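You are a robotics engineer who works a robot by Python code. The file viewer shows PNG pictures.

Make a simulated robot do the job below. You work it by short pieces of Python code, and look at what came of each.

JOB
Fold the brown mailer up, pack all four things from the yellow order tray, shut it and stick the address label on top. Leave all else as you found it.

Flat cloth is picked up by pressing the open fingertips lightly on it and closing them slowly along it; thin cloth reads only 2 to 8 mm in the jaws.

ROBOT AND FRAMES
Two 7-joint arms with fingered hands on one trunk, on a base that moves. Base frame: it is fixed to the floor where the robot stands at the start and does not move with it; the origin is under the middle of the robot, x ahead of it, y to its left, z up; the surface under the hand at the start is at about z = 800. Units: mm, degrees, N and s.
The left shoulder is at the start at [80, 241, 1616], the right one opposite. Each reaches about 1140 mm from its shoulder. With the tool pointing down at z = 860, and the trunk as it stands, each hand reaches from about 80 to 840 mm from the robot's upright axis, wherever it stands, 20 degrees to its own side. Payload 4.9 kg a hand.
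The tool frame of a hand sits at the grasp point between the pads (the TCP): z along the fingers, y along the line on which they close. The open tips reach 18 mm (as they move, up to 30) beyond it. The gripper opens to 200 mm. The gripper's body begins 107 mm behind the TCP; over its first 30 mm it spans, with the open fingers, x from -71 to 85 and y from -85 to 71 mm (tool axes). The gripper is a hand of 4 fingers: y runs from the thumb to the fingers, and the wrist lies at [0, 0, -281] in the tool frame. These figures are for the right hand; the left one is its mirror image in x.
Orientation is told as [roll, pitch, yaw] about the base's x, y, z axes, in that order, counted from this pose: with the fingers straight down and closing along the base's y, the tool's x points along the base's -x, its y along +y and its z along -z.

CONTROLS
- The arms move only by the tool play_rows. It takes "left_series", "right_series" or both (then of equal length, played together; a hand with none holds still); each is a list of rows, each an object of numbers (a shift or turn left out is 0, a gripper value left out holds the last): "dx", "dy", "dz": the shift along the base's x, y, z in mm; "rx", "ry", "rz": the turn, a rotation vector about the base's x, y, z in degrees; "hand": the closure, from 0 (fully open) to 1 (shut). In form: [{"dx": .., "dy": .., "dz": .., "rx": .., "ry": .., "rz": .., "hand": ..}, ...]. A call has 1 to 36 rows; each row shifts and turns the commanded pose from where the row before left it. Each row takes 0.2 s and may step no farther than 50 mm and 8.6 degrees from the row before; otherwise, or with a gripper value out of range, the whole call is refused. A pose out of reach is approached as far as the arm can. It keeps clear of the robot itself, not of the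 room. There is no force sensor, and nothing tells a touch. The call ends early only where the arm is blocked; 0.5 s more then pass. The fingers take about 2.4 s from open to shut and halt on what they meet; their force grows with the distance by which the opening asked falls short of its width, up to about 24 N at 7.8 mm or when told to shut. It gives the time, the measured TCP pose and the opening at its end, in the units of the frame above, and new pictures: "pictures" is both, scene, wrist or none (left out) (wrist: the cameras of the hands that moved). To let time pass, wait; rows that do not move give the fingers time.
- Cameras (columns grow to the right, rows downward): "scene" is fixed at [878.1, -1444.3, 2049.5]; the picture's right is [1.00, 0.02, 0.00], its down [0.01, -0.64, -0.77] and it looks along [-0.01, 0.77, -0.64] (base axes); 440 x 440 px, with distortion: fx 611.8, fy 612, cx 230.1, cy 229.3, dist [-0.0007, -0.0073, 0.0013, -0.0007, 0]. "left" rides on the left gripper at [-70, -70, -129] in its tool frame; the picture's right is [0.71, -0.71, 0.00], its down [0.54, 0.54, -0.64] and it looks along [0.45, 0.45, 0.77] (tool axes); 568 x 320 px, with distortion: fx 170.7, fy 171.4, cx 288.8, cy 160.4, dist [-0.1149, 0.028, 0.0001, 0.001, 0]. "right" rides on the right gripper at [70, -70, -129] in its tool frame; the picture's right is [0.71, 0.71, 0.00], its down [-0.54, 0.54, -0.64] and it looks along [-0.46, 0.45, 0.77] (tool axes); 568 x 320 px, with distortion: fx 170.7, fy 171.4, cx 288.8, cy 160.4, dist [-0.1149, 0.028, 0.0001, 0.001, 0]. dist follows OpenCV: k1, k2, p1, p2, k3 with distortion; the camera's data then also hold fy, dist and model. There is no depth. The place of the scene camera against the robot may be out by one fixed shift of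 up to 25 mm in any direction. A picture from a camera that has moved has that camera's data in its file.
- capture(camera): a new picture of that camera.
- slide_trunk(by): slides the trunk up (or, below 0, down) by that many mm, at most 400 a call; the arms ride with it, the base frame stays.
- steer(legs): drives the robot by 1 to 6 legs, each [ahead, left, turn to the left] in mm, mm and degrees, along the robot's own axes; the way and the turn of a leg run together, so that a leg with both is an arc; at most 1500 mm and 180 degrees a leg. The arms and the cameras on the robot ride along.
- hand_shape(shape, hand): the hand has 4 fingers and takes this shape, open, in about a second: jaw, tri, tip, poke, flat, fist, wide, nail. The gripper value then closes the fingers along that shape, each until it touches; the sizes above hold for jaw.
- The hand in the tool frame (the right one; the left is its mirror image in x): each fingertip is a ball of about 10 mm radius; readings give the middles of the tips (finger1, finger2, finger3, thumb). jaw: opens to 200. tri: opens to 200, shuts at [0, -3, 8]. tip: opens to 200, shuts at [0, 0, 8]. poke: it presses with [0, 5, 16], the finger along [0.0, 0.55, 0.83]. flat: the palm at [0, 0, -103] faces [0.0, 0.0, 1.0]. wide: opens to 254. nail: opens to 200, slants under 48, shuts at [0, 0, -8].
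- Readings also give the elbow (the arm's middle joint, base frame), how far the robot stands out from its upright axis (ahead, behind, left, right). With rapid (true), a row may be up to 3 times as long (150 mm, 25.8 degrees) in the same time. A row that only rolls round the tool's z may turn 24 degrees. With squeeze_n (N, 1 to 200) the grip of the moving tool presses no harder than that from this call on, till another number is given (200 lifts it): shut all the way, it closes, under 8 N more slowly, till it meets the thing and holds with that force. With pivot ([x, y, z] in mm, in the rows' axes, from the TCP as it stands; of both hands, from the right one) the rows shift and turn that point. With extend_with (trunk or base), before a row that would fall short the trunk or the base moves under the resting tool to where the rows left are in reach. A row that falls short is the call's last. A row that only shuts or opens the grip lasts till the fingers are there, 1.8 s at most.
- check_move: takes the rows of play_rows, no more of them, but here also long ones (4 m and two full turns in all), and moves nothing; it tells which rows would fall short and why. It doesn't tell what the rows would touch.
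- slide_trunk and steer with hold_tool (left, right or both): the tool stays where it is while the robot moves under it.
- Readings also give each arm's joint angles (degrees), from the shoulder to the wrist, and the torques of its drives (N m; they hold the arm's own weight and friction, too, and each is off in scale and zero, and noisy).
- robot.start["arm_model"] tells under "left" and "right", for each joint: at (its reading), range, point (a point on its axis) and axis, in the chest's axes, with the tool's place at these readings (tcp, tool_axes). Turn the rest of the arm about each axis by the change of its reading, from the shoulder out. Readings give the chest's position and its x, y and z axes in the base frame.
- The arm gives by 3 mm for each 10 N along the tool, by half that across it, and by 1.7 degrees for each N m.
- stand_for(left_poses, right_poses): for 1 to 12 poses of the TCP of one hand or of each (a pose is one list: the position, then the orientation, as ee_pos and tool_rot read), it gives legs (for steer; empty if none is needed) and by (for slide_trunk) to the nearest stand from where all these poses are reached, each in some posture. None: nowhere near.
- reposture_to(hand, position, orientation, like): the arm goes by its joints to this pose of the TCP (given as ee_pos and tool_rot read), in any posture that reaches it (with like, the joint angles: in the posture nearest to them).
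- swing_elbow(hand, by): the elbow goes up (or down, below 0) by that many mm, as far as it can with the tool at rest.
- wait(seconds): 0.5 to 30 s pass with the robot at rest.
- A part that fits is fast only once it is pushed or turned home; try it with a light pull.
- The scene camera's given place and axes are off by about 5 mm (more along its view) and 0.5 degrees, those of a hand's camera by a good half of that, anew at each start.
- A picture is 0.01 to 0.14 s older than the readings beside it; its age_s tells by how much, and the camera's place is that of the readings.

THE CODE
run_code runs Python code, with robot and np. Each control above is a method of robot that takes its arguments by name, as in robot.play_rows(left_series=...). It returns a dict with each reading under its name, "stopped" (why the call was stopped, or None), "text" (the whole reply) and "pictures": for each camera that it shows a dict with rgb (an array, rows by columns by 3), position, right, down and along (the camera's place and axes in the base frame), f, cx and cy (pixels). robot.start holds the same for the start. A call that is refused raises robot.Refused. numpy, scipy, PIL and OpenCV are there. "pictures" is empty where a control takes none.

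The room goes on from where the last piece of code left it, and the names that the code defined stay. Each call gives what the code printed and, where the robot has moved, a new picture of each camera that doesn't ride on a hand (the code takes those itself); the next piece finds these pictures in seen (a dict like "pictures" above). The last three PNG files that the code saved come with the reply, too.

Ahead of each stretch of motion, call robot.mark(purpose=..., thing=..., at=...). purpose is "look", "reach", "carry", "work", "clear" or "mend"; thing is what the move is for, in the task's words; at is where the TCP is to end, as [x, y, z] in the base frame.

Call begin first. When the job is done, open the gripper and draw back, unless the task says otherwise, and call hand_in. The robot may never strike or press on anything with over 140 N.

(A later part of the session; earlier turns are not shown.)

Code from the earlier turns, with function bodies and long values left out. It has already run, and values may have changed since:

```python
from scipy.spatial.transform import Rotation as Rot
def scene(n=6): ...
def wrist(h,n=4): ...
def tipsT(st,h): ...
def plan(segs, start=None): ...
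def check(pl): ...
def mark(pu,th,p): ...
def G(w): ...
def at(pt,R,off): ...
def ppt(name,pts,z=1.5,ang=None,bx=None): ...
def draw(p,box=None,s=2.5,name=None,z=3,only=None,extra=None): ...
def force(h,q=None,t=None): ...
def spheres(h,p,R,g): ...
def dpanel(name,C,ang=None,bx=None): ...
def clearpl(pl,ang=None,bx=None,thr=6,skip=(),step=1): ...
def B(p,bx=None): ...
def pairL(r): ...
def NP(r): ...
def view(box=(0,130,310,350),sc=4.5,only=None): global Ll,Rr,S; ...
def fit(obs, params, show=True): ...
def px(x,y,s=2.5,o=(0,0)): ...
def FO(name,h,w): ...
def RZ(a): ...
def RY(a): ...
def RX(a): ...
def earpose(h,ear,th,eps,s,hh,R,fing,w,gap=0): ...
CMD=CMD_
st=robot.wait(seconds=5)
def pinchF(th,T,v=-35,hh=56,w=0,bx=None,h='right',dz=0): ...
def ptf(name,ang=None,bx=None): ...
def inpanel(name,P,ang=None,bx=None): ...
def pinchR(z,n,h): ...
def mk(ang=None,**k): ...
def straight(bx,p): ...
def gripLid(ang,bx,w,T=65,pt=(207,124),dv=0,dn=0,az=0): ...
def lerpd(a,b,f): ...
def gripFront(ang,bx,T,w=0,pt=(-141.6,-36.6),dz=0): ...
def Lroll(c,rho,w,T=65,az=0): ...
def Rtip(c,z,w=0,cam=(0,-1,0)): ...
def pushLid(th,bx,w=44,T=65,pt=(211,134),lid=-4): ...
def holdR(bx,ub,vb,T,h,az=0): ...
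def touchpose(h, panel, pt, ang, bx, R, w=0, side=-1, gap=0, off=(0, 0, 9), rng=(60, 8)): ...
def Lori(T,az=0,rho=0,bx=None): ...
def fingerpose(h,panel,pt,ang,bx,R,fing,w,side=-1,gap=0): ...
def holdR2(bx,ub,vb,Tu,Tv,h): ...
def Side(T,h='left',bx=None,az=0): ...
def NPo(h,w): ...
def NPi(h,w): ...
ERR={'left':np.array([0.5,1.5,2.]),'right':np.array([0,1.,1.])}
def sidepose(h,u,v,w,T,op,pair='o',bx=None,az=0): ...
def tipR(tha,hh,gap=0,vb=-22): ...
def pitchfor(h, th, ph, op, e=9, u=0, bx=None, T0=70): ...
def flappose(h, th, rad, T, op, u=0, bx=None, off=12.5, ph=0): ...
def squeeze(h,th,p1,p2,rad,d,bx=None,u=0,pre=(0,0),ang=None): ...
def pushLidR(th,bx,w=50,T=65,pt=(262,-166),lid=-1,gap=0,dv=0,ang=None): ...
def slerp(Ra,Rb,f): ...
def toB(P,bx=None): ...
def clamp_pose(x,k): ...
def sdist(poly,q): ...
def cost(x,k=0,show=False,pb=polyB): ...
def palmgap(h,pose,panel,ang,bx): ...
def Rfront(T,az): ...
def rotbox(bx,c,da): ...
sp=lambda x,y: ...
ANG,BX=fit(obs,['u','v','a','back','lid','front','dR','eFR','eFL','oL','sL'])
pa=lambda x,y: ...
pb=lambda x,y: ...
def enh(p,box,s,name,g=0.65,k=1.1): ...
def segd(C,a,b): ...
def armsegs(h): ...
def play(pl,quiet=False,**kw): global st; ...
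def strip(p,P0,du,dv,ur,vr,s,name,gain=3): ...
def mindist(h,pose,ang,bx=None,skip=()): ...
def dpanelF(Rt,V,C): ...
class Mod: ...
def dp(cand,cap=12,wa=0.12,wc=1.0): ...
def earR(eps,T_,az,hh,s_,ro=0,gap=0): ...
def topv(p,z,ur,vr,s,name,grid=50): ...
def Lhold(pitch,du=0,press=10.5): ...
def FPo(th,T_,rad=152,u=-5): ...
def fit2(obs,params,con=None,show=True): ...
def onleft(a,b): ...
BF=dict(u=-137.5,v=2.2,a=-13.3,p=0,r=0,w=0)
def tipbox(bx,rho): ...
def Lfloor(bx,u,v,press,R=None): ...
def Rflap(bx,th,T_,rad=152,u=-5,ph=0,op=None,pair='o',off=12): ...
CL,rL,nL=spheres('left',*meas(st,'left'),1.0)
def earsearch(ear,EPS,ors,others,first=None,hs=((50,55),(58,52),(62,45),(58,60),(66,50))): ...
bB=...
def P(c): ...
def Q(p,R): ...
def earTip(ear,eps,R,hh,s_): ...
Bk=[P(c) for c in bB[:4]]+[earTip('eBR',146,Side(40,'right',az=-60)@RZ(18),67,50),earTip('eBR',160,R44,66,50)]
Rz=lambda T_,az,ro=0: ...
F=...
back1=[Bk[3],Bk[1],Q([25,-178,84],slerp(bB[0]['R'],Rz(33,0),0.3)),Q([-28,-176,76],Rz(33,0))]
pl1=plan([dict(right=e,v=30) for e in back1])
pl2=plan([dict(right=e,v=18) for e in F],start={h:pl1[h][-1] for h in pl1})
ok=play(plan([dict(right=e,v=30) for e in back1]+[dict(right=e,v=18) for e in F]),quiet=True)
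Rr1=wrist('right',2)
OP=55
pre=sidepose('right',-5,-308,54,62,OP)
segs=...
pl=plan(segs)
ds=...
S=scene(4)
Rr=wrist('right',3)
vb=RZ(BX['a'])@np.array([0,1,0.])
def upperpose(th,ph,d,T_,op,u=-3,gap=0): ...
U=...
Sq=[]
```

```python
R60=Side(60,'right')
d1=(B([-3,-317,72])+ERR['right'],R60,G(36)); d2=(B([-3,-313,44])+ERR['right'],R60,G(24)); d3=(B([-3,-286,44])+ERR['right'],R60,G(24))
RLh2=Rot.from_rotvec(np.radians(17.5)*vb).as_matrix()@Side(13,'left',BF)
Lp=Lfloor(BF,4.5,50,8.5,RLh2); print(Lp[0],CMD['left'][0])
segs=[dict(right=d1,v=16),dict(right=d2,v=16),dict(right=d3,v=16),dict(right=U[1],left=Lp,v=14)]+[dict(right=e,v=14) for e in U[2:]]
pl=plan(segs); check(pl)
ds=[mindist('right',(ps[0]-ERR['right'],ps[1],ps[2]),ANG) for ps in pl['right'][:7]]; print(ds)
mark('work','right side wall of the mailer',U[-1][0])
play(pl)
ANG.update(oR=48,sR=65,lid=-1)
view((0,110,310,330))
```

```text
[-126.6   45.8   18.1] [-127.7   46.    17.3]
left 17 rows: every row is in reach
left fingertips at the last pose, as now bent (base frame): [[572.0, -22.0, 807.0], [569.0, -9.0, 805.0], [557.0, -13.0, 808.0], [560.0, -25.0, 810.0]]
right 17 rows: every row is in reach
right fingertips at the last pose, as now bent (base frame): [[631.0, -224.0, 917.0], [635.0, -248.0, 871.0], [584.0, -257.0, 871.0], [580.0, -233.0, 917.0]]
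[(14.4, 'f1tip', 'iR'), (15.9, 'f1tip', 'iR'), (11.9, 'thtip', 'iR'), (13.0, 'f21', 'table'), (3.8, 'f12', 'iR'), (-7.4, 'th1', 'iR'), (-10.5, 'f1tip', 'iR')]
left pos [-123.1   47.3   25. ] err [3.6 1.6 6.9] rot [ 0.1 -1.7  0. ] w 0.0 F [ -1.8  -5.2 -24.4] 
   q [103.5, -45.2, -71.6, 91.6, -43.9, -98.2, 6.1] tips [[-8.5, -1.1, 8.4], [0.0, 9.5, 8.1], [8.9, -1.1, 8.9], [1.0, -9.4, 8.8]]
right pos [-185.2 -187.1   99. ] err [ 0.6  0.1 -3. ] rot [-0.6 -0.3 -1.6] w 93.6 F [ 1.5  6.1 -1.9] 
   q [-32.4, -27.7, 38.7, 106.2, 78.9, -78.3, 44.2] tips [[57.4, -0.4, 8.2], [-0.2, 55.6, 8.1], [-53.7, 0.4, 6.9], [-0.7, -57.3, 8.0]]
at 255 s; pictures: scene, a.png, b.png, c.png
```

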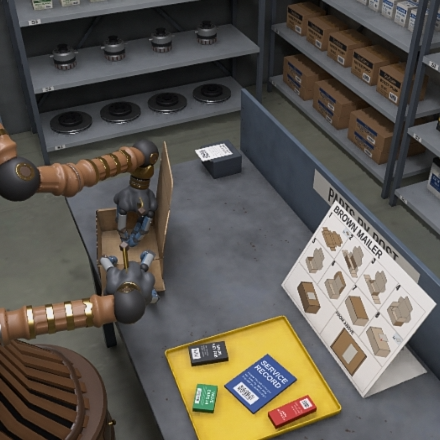

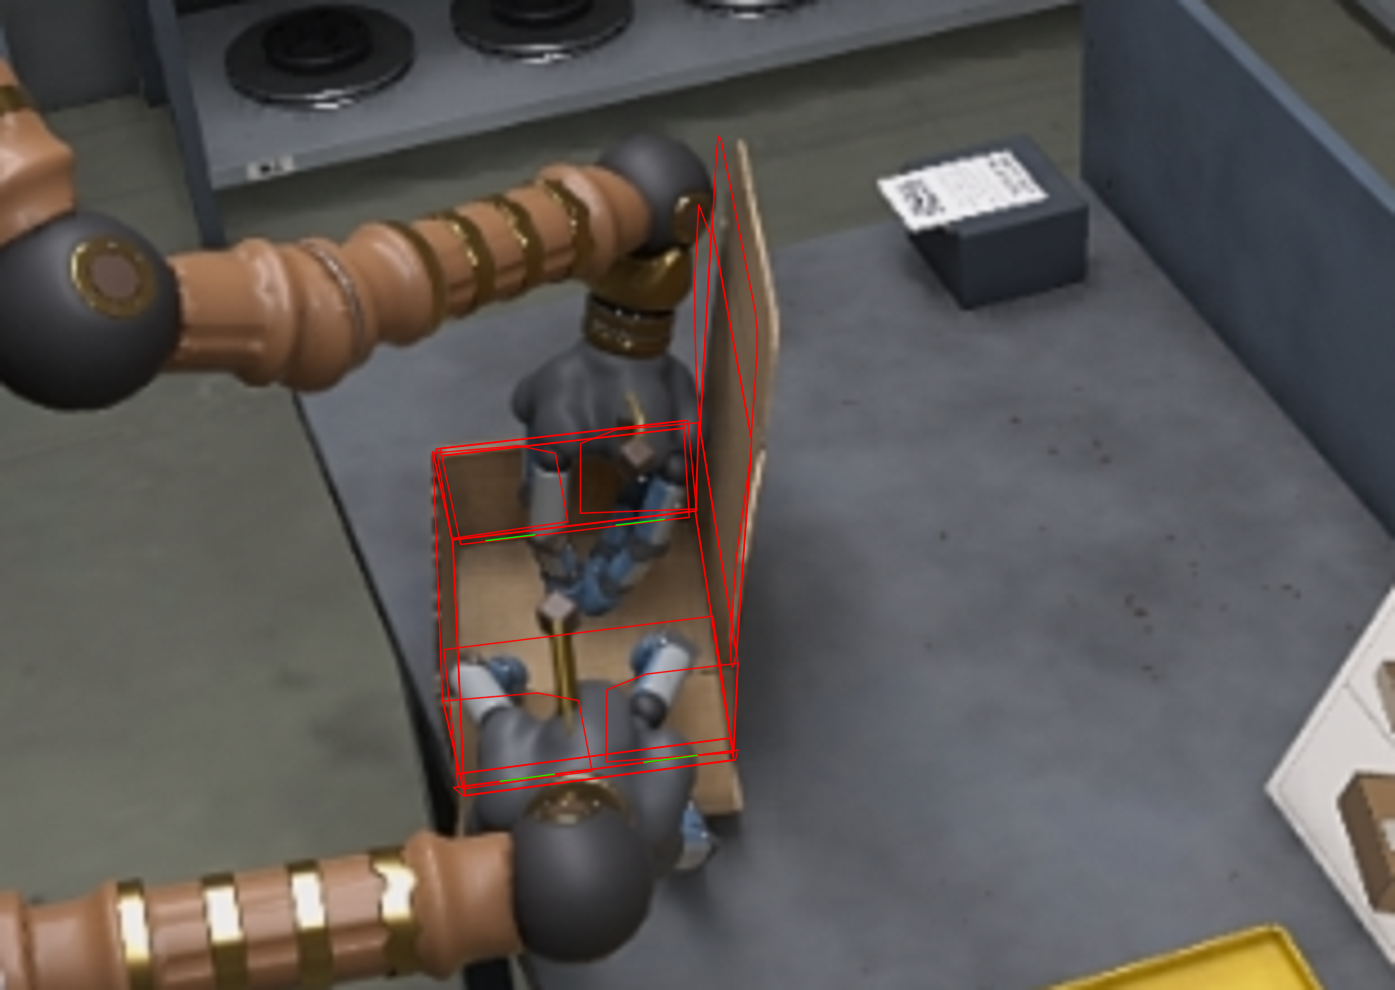

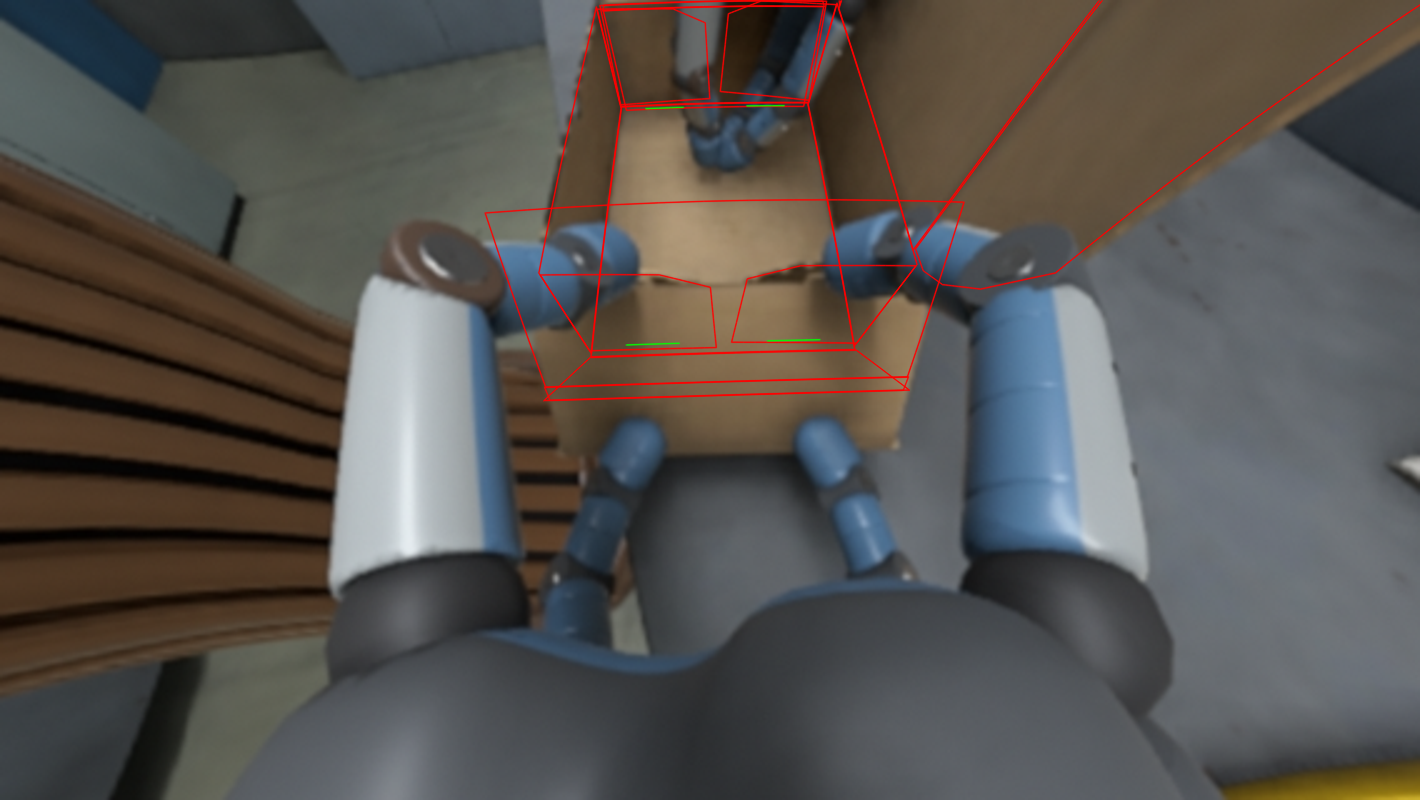

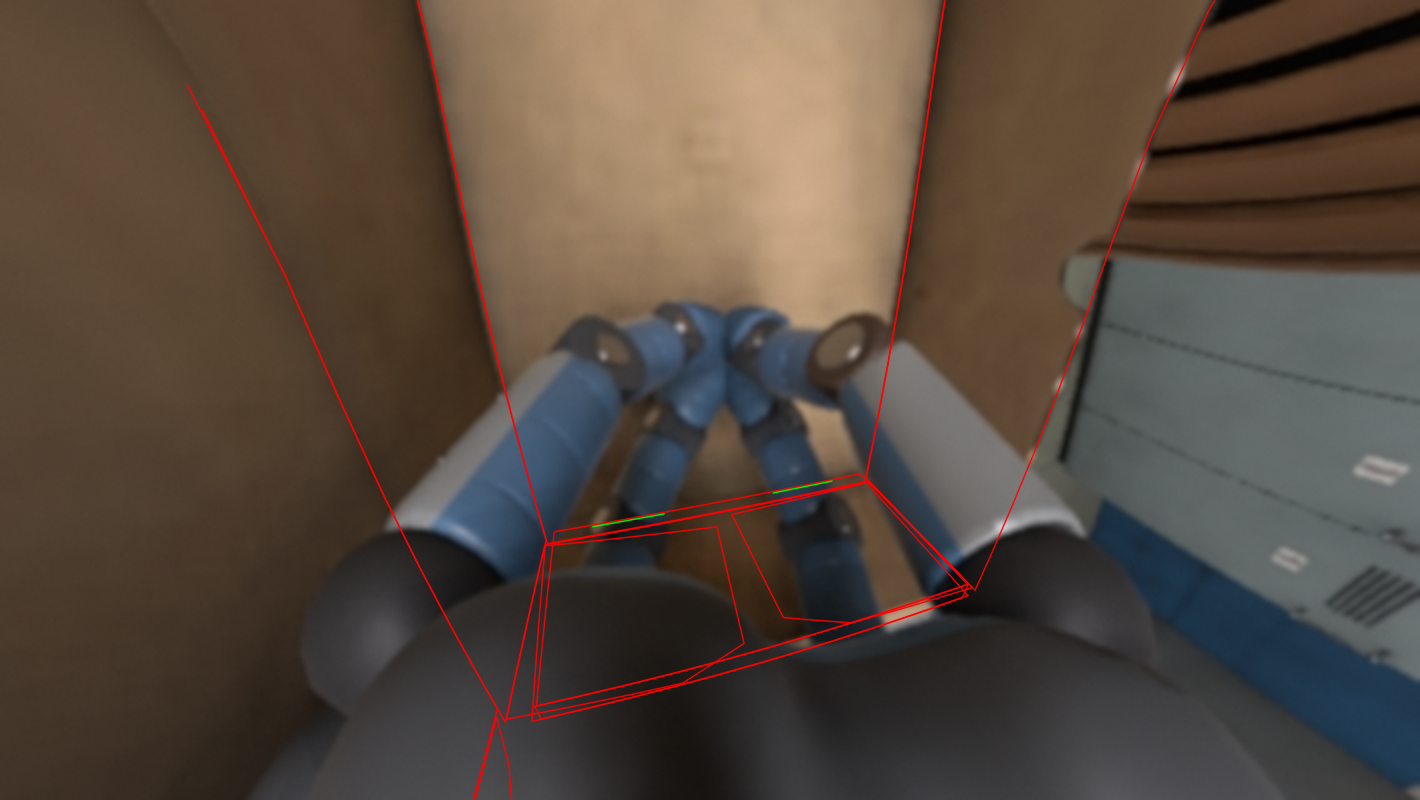

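```python
S=scene(8); Rr=wrist('right',6)
enh(S,(85,250,180,310),14,'a.png',0.8,1.1); enh(Rr,(195,95,395,200),7,'b.png',0.7,1.1)
obs=[(S,'oR',(87,-212.5),sp(741,809)),(S,'oR',(-87,-212.5),sp(457,842)),(S,'iR',(81,-301),sp(716,670)),(S,'tuck',(414,97),sp(741,143)),
(Rr,'iR',((-81,-301),(81,-301)),px(715,284)),(Rr,'oR',((-87,-212.5),(87,-212.5)),px(720,455)),(Rr,'oR',(87,-212.5),px(899,448)),(Rr,'iR',((83.5,-221),(81,-301)),px(922,320))]
ANG.update(oR=24,sR=95)
a,b=fit2(obs,['oR','sR','lid'])
print([inpanel('iR',t,a) for t in tipsT(st,'right')])
```

```text
{'oR': 23.4, 'sR': 97.7, 'lid': -4.1} res [ 0.8 -0.7 -0.5 -0.3 -0.3 -0.4  0.7 -0.5 -0.3  0.7 -0.3 -0.1 -0.9  0.9  1.   1.5  0.7  0.9]
[array([  36.8, -313.1,  -20.3]), array([  35.2, -232.9,  -16.8]), array([ -41.7, -234.6,  -15.9]), array([ -44.5, -312.9,  -18.1])]
at 255 s; pictures: a.png, b.png
```

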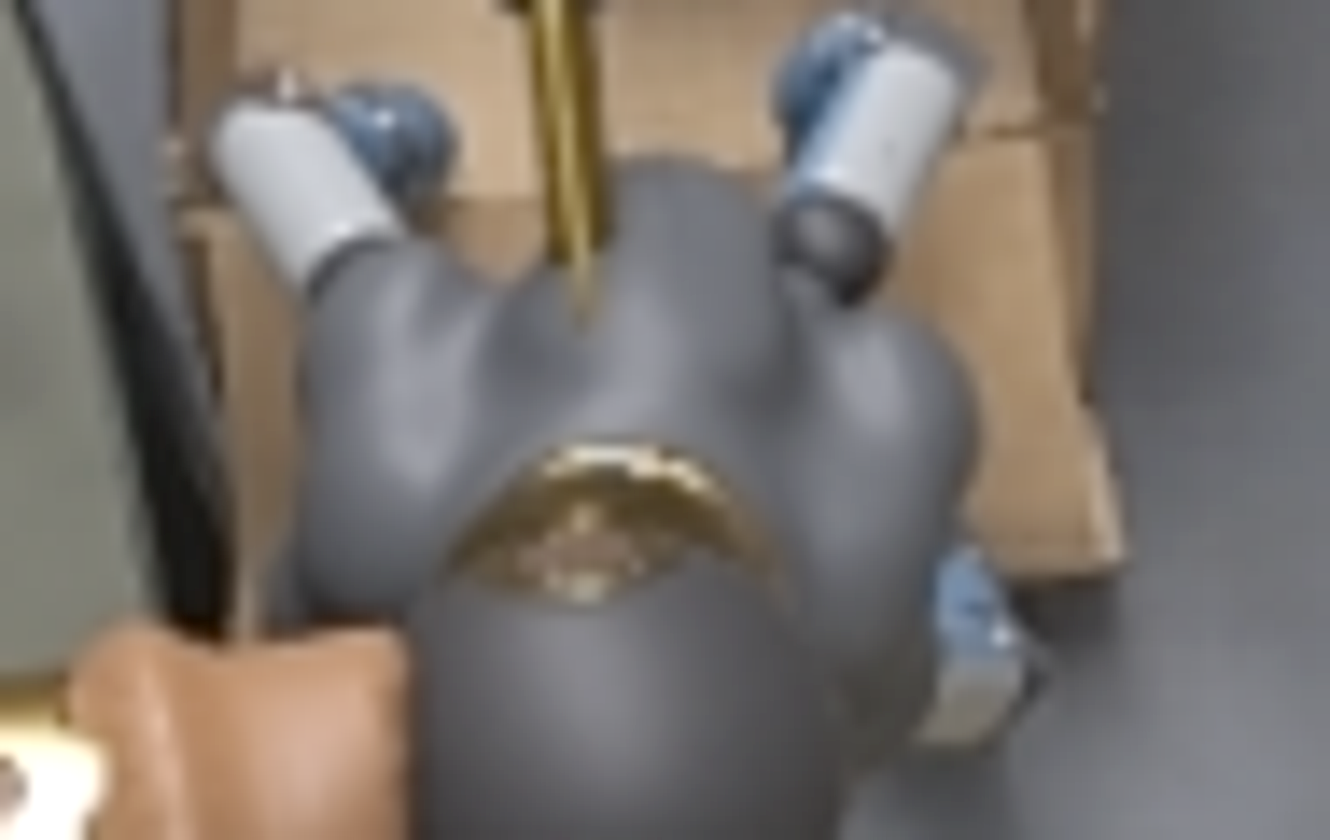

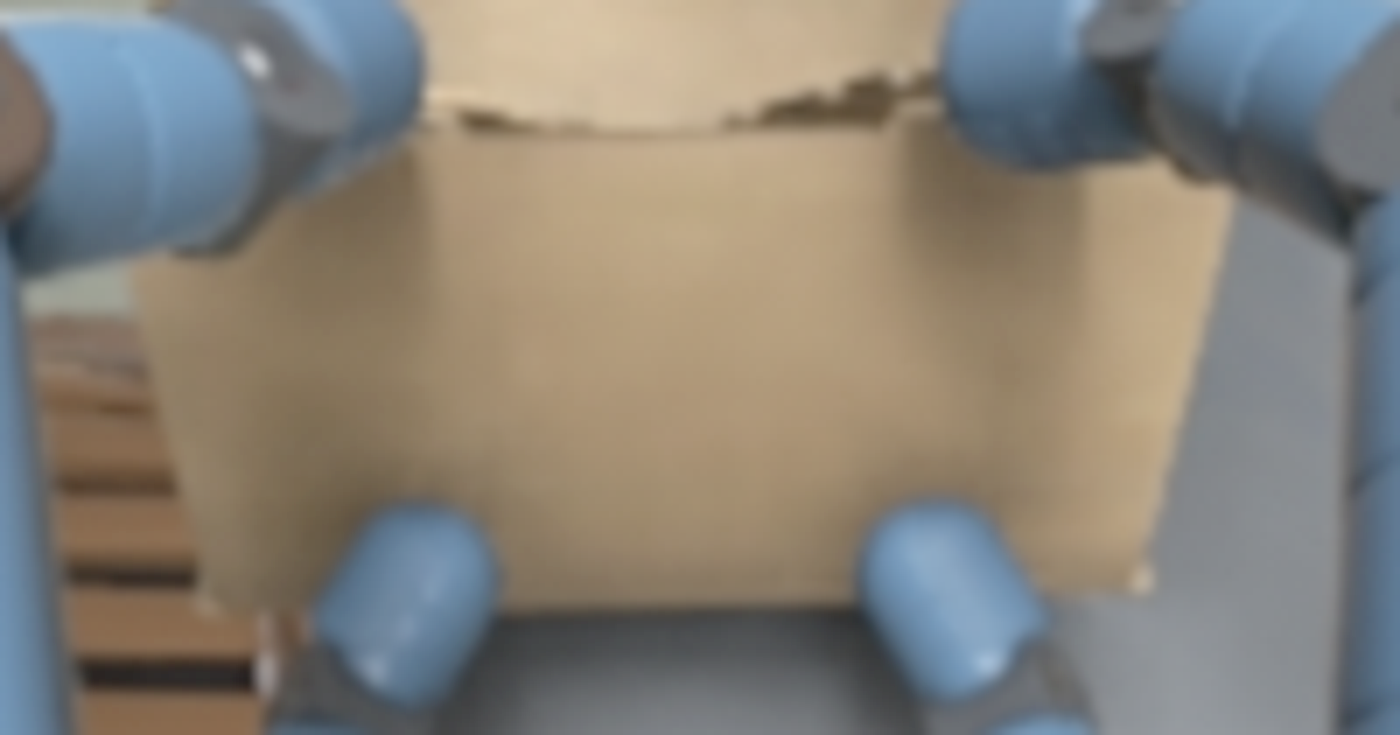

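```python
ANG.update(a)
tp=tipsT(st,'right'); print([toB(t) for t in tp])
lo=toB((tp[1]+tp[2])/2)
def LP(v,h,T_,op): return sidepose('right',-3,v,h,T_,op)
W1=LP(lo[1]-9.5,lo[2]-15.5,62,95); W2=LP(-226,22,68,100); W3=LP(-222,13.5,72,105); W4=LP(-204,14.5,73,105)
W5=LP(-198,27,73,106); W6=LP(-187,41,71,107)
segs=[dict(right=W1,v=9),dict(right=W2,v=10),dict(right=W3,v=9),dict(right=W4,v=9),dict(right=W5,v=8),dict(right=W6,v=9)]
pl=plan(segs); check(pl)
print([mindist('right',(ps[0]-ERR['right'],ps[1],ps[2]),ANG,skip=('iR','oR','sR')) for ps in pl['right']])
```

```text
[array([  36.8, -172.5,  131.3]), array([  35.2, -211. ,   60.8]), array([ -41.7, -209.3,   61.8]), array([ -44.5, -170.8,  130. ])]
right 13 rows: every row is in reach
right fingertips at the last pose, as now bent (base frame): [[642.0, -205.0, 922.0], [645.0, -231.0, 847.0], [569.0, -243.0, 846.0], [562.0, -218.0, 922.0]]
[(30.2, 'f11', 'dR'), (33.1, 'f11', 'dR'), (27.3, 'f2tip', 'table'), (19.4, 'f2tip', 'table'), (11.5, 'f2tip', 'table'), (3.0, 'f2tip', 'table'), (3.4, 'f20', 'table'), (3.3, 'f20', 'table'), (9.7, 'f20', 'table'), (16.1, 'f20', 'table'), (21.2, 'f2tip', 'table'), (25.8, 'f2tip', 'table'), (24.1, 'f11', 'dR')]
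at 255 s; pictures: scene
```

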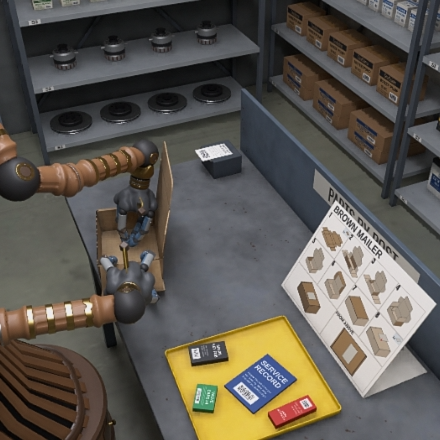

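```python
mark('work','right side wall of the mailer',W6[0])
ok=play(plan(segs[:4]))
Rr1=wrist('right',2); ANG.update(oR=20,sR=85); draw(Rr1,name='c.png',z=1.5)
F_=force('right')
if ok and np.linalg.norm(F_)<9:
    play(plan(segs[4:])); ANG.update(oR=45,sR=64)
S=scene(4); Rr=wrist('right',3); draw(S,(0,110,310,330),4.5,'a.png',z=1.5); _=draw(Rr,name='b.png',z=1.5)
```

```text
left pos [-123.1   47.3   25. ] err [3.6 1.6 6.9] rot [ 0.1 -1.8 -0.2] w 0.0 F [ -2.1  -4.1 -24.5] 
   q [103.6, -45.2, -71.6, 91.4, -43.9, -98.2, 6.1] tips [[-8.5, -1.1, 8.4], [0.0, 9.5, 8.1], [8.9, -1.1, 8.9], [1.0, -9.4, 8.8]]
right pos [-184.1 -191.    61.1] err [ 2.4 -1.1 -2.5] rot [-0.7  0.4 -1.6] w 104.3 F [ 1.8  6.9 -5.6] 
   q [-32.2, -23.5, 41.2, 90.9, 89.5, -82.0, 30.4] tips [[62.1, 0.0, 8.8], [1.5, 60.8, 7.6], [-63.1, -1.9, 8.2], [-0.3, -61.9, 7.6]]
at 257 s; pictures: scene, c.png, a.png, b.png
```

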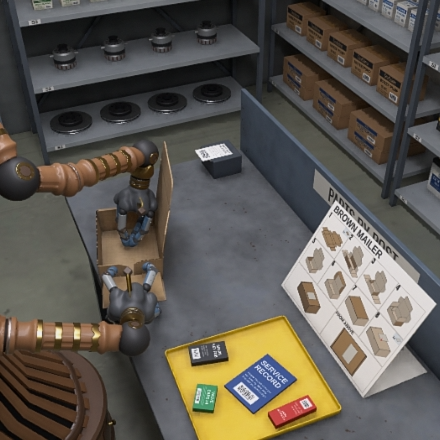

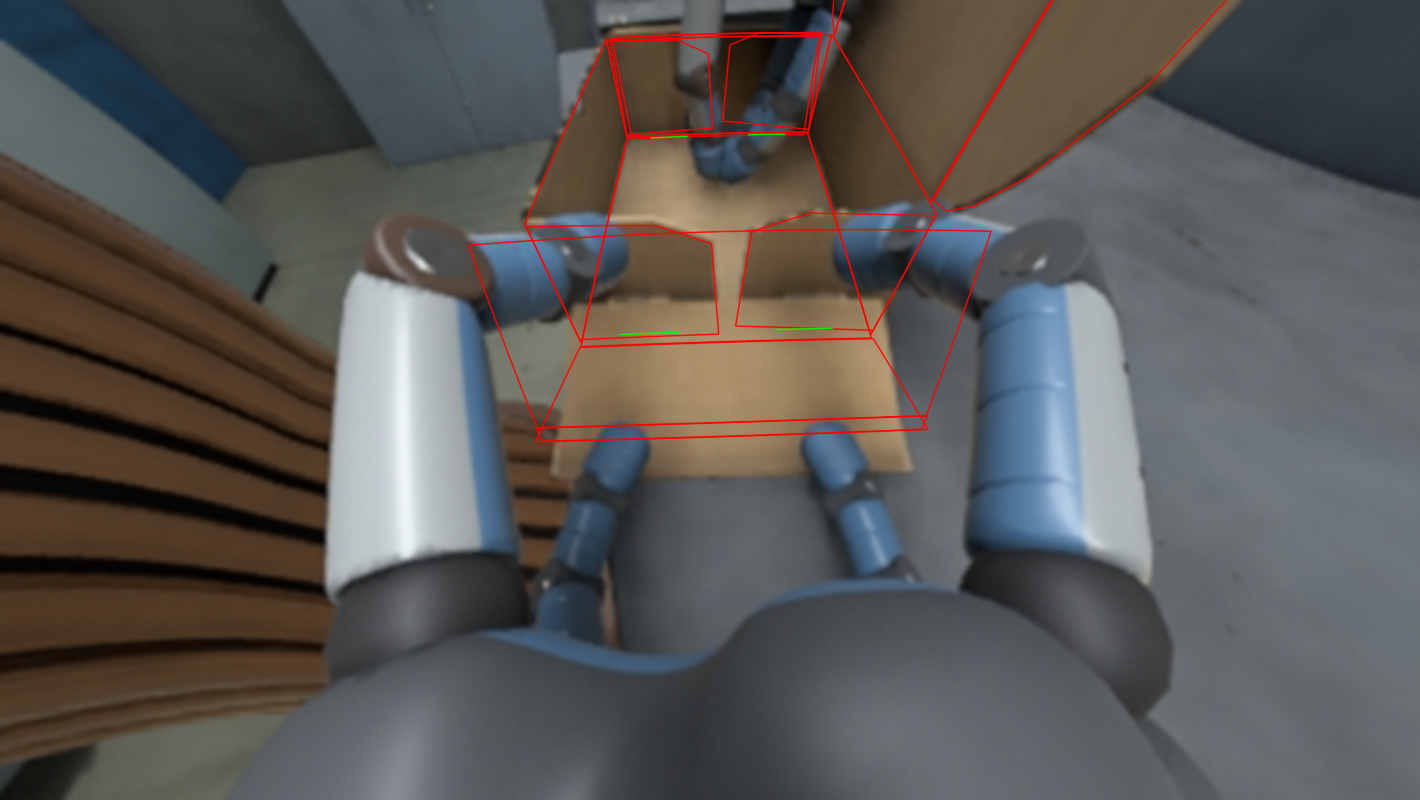

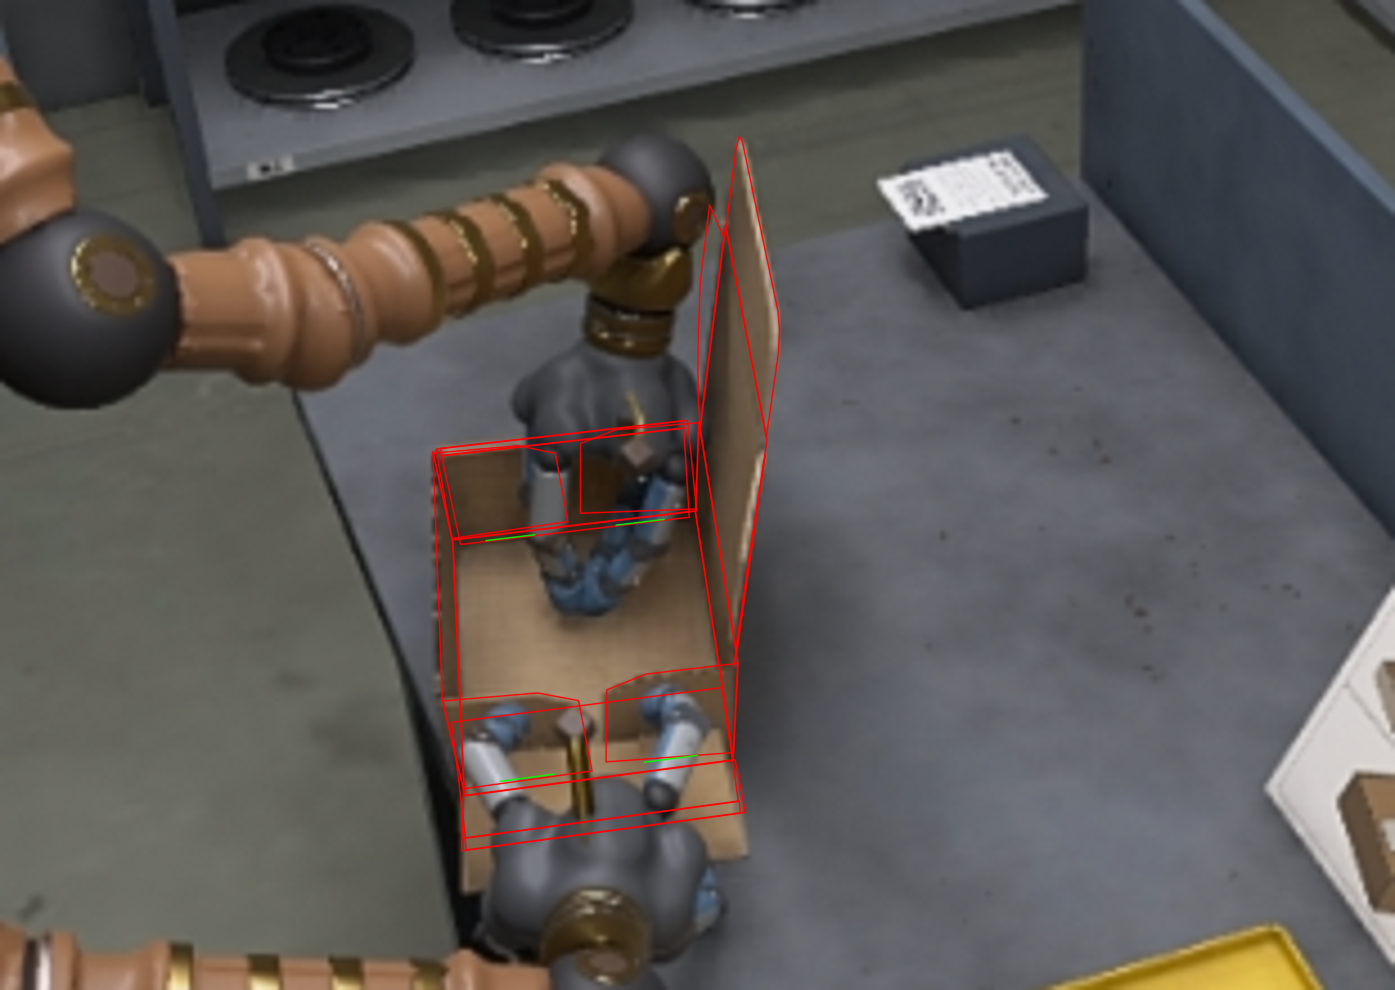

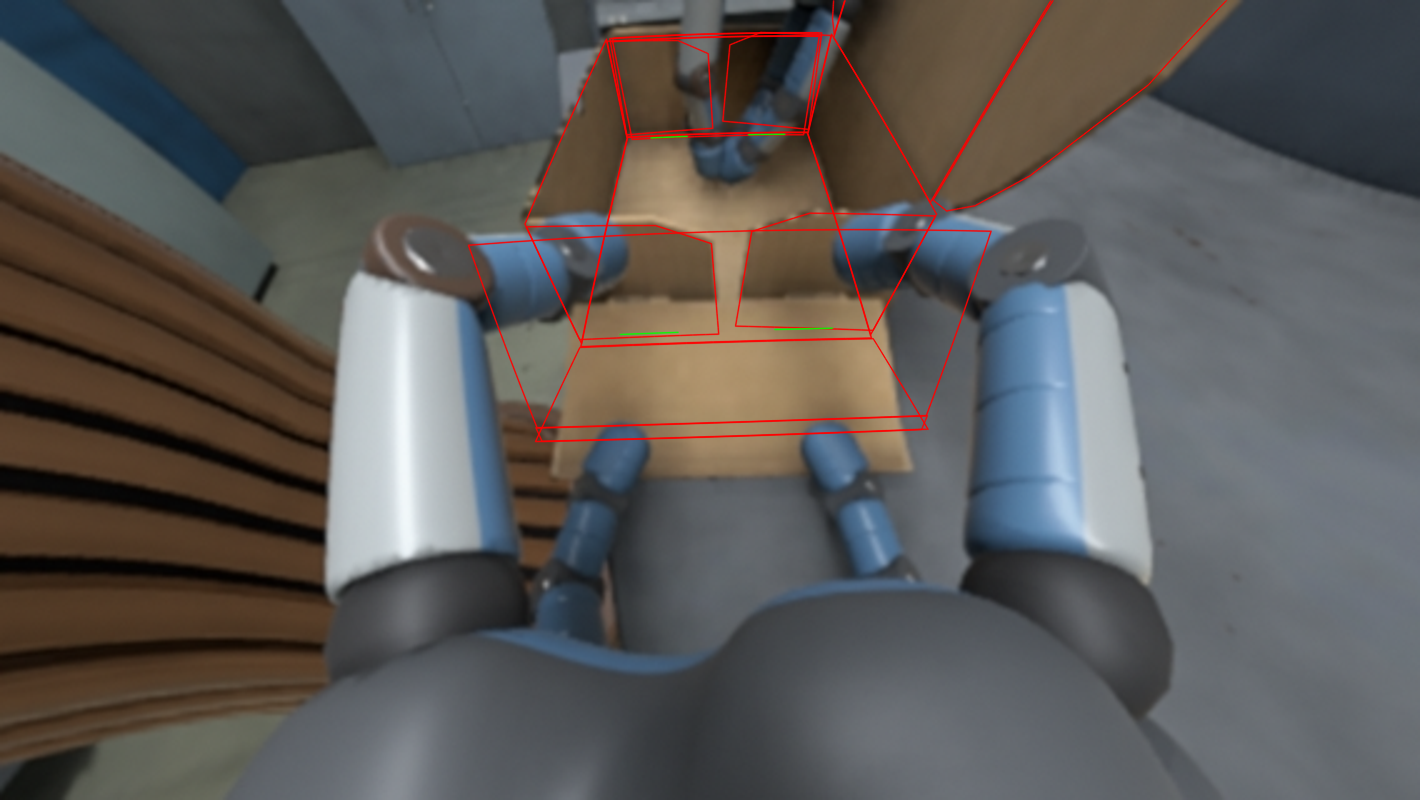

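```python
S=scene(8); Rr=wrist('right',6)
enh(S,(85,255,180,315),14,'a.png',0.8,1.1); enh(Rr,(195,100,395,205),7,'b.png',0.7,1.1)
obs=[(S,'oR',(87,-212.5),sp(748,854)),(S,'oR',(-87,-212.5),sp(463,890)),(S,'iR',(81,-301),sp(721,729)),
(Rr,'iR',((-81,-301),(81,-301)),px(720,299)),(Rr,'iR',(81,-301),px(882,297)),(Rr,'oR',((-87,-212.5),(87,-212.5)),px(720,476)),(Rr,'oR',(87,-212.5),px(912,469)),(Rr,'oR',(-87,-212.5),px(552,476))]
ANG.update(oR=2,sR=135)
a,b=fit2(obs,['oR','sR','v']); print([inpanel('iR',t,a,b) for t in tipsT(st,'right')])
ANG.update(oR=2,sR=100,iR=35)
a2,b2=fit2(obs,['oR','sR','iR','v']); print([inpanel('iR',t,a2,b2) for t in tipsT(st,'right')])
ANG['iR']=0
```

```text
{'oR': 1.2, 'sR': 156.8, 'v': 2.2} res [ 0.9 -0.5 -0.3  0.1 -0.7 -0.7  1.1 -0.6 -0.3 -0.4  0.1  0.2  0.2  0.2  0.4  0.   0.3 -1.3 -0.4  0.2]
[array([  42.1, -280.3,  -75.6]), array([  41.2, -224.4,  -10.4]), array([ -48.8, -226.4,   -8.4]), array([ -45.8, -281.5,  -75.5])]
{'oR': 1.1, 'sR': 137.0, 'iR': 21.3, 'v': 2.3} res [ 0.9 -0.5 -0.3  0.1 -0.7 -0.7  1.1 -0.6 -0.3 -0.5 -0.   0.1  0.   0.3  0.5  0.   0.3 -1.2 -0.4  0.2]
[array([  42.2, -278.8,  -74.3]), array([  41.2, -224.6,   -7.7]), array([ -48.8, -226.7,   -5.7]), array([ -45.7, -280. ,  -74.2])]
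at 257 s; pictures: a.png, b.png
```

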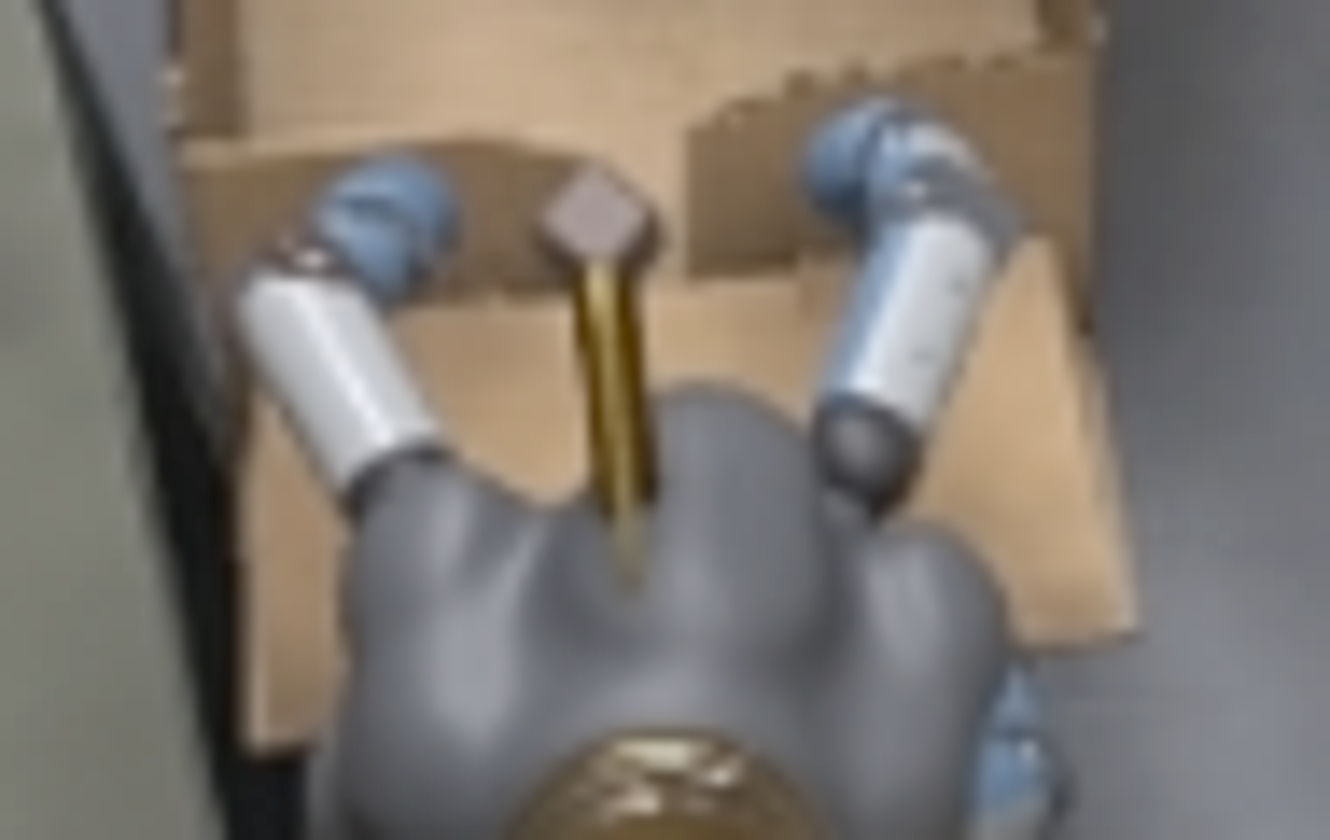

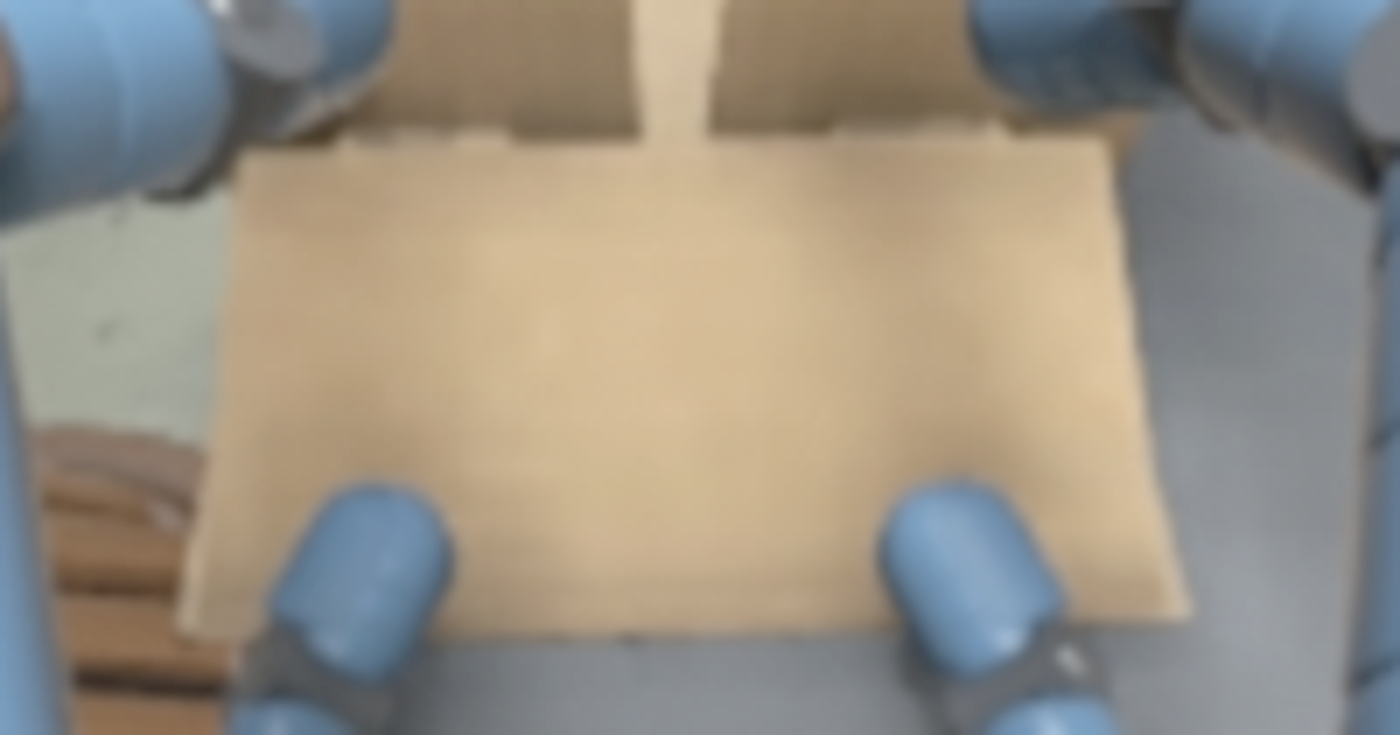

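```python
BX.update(u=-136.0,v=3.5,a=-13.3); BF=dict(BX); ANG.update(oR=3,sR=92,iR=0,lid=3)
RLt=Rot.from_rotvec(np.radians(2)*vb).as_matrix()@Side(4,'left',BF)
def Ltop(bx,press,v=126,R=None,u=0):
    R=RLt if R is None else R
    tips=np.array([R@np.array(t) for t in [(0,9.5,8.8),(9,0,8.8)]]); mid=tips.mean(0)
    c=ppt('base',[(u,v)],87,ANG,bx)[0]+[0,0,10]; p=c-mid; p[2]=c[2]-tips[:,2].min()
    return (p+np.array([-1.5,-0.5,3-press]),R,1.0)
Lup=(B([2,62,108]),RLt,1.0)
r1=LP(-214,27,72,108); r2=LP(-240,30,73,105); r3=LP(-264,24,76,105)
plA=plan([dict(right=r1,v=9),dict(right=r2,v=14),dict(right=r3,left=Lup,v=25),dict(left=Ltop(BF,-10),v=30),dict(left=Ltop(BF,8.5),v=7)])
check(plA); clearpl(plA,thr=4,skip=('base','table','iR','sR','oR','lid','tuck'))
BT=tipbox(BF,8); print(Ltop(BF,8.5)[0],Ltop(BT,8.5)[0])
```

```text
left 13 rows: every row is in reach
left fingertips at the last pose, as now bent (base frame): [[558.0, 54.0, 889.0], [556.0, 67.0, 889.0], [543.0, 64.0, 889.0], [546.0, 51.0, 890.0]]
right 13 rows: every row is in reach
right fingertips at the last pose, as now bent (base frame): [[662.0, -288.0, 910.0], [665.0, -308.0, 826.0], [576.0, -323.0, 826.0], [575.0, -302.0, 910.0]]
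0 ['l:wrist-dL 0']
1 ['l:wrist-dL 0']
2 ['l:wrist-dL 0']
3 ['l:wrist-dL 0']
11 ['l:f2tip-sL 3']
12 ['l:f2tip-oL -1', 'l:f2tip-sL -3', 'l:f2tip-iL -1']
[-109.7  119.8  101. ] [-106.9  131.7  101. ]
at 257 s; pictures: scene
```

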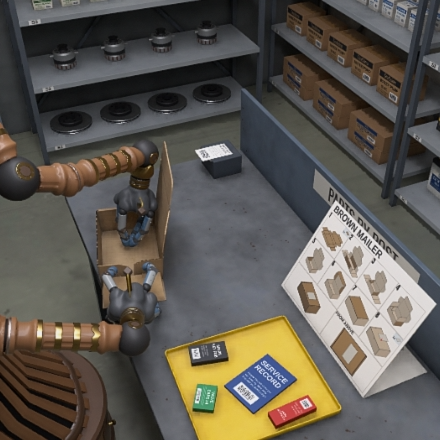

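```python
import inspect
print(ANG,BX,BF)
view((0,110,310,330))
```

```text
{'base': 0.0, 'front': np.float64(88.06043611519823), 'back': np.float64(83.98460013750064), 'lid': 3, 'tuck': 0, 'eFL': 90, 'eBL': 90, 'dL': 0, 'oL': 90, 'sL': 90, 'iL': 90, 'eFR': 88.5, 'eBR': 88.5, 'dR': np.float64(12.027770477966243), 'oR': 3, 'sR': 92, 'iR': 0} {'u': -136.0, 'v': 3.5, 'a': -13.3, 'p': 0, 'r': 0, 'w': 0} {'u': -136.0, 'v': 3.5, 'a': -13.3, 'p': 0, 'r': 0, 'w': 0}
at 257 s; pictures: a.png, b.png, c.png
```

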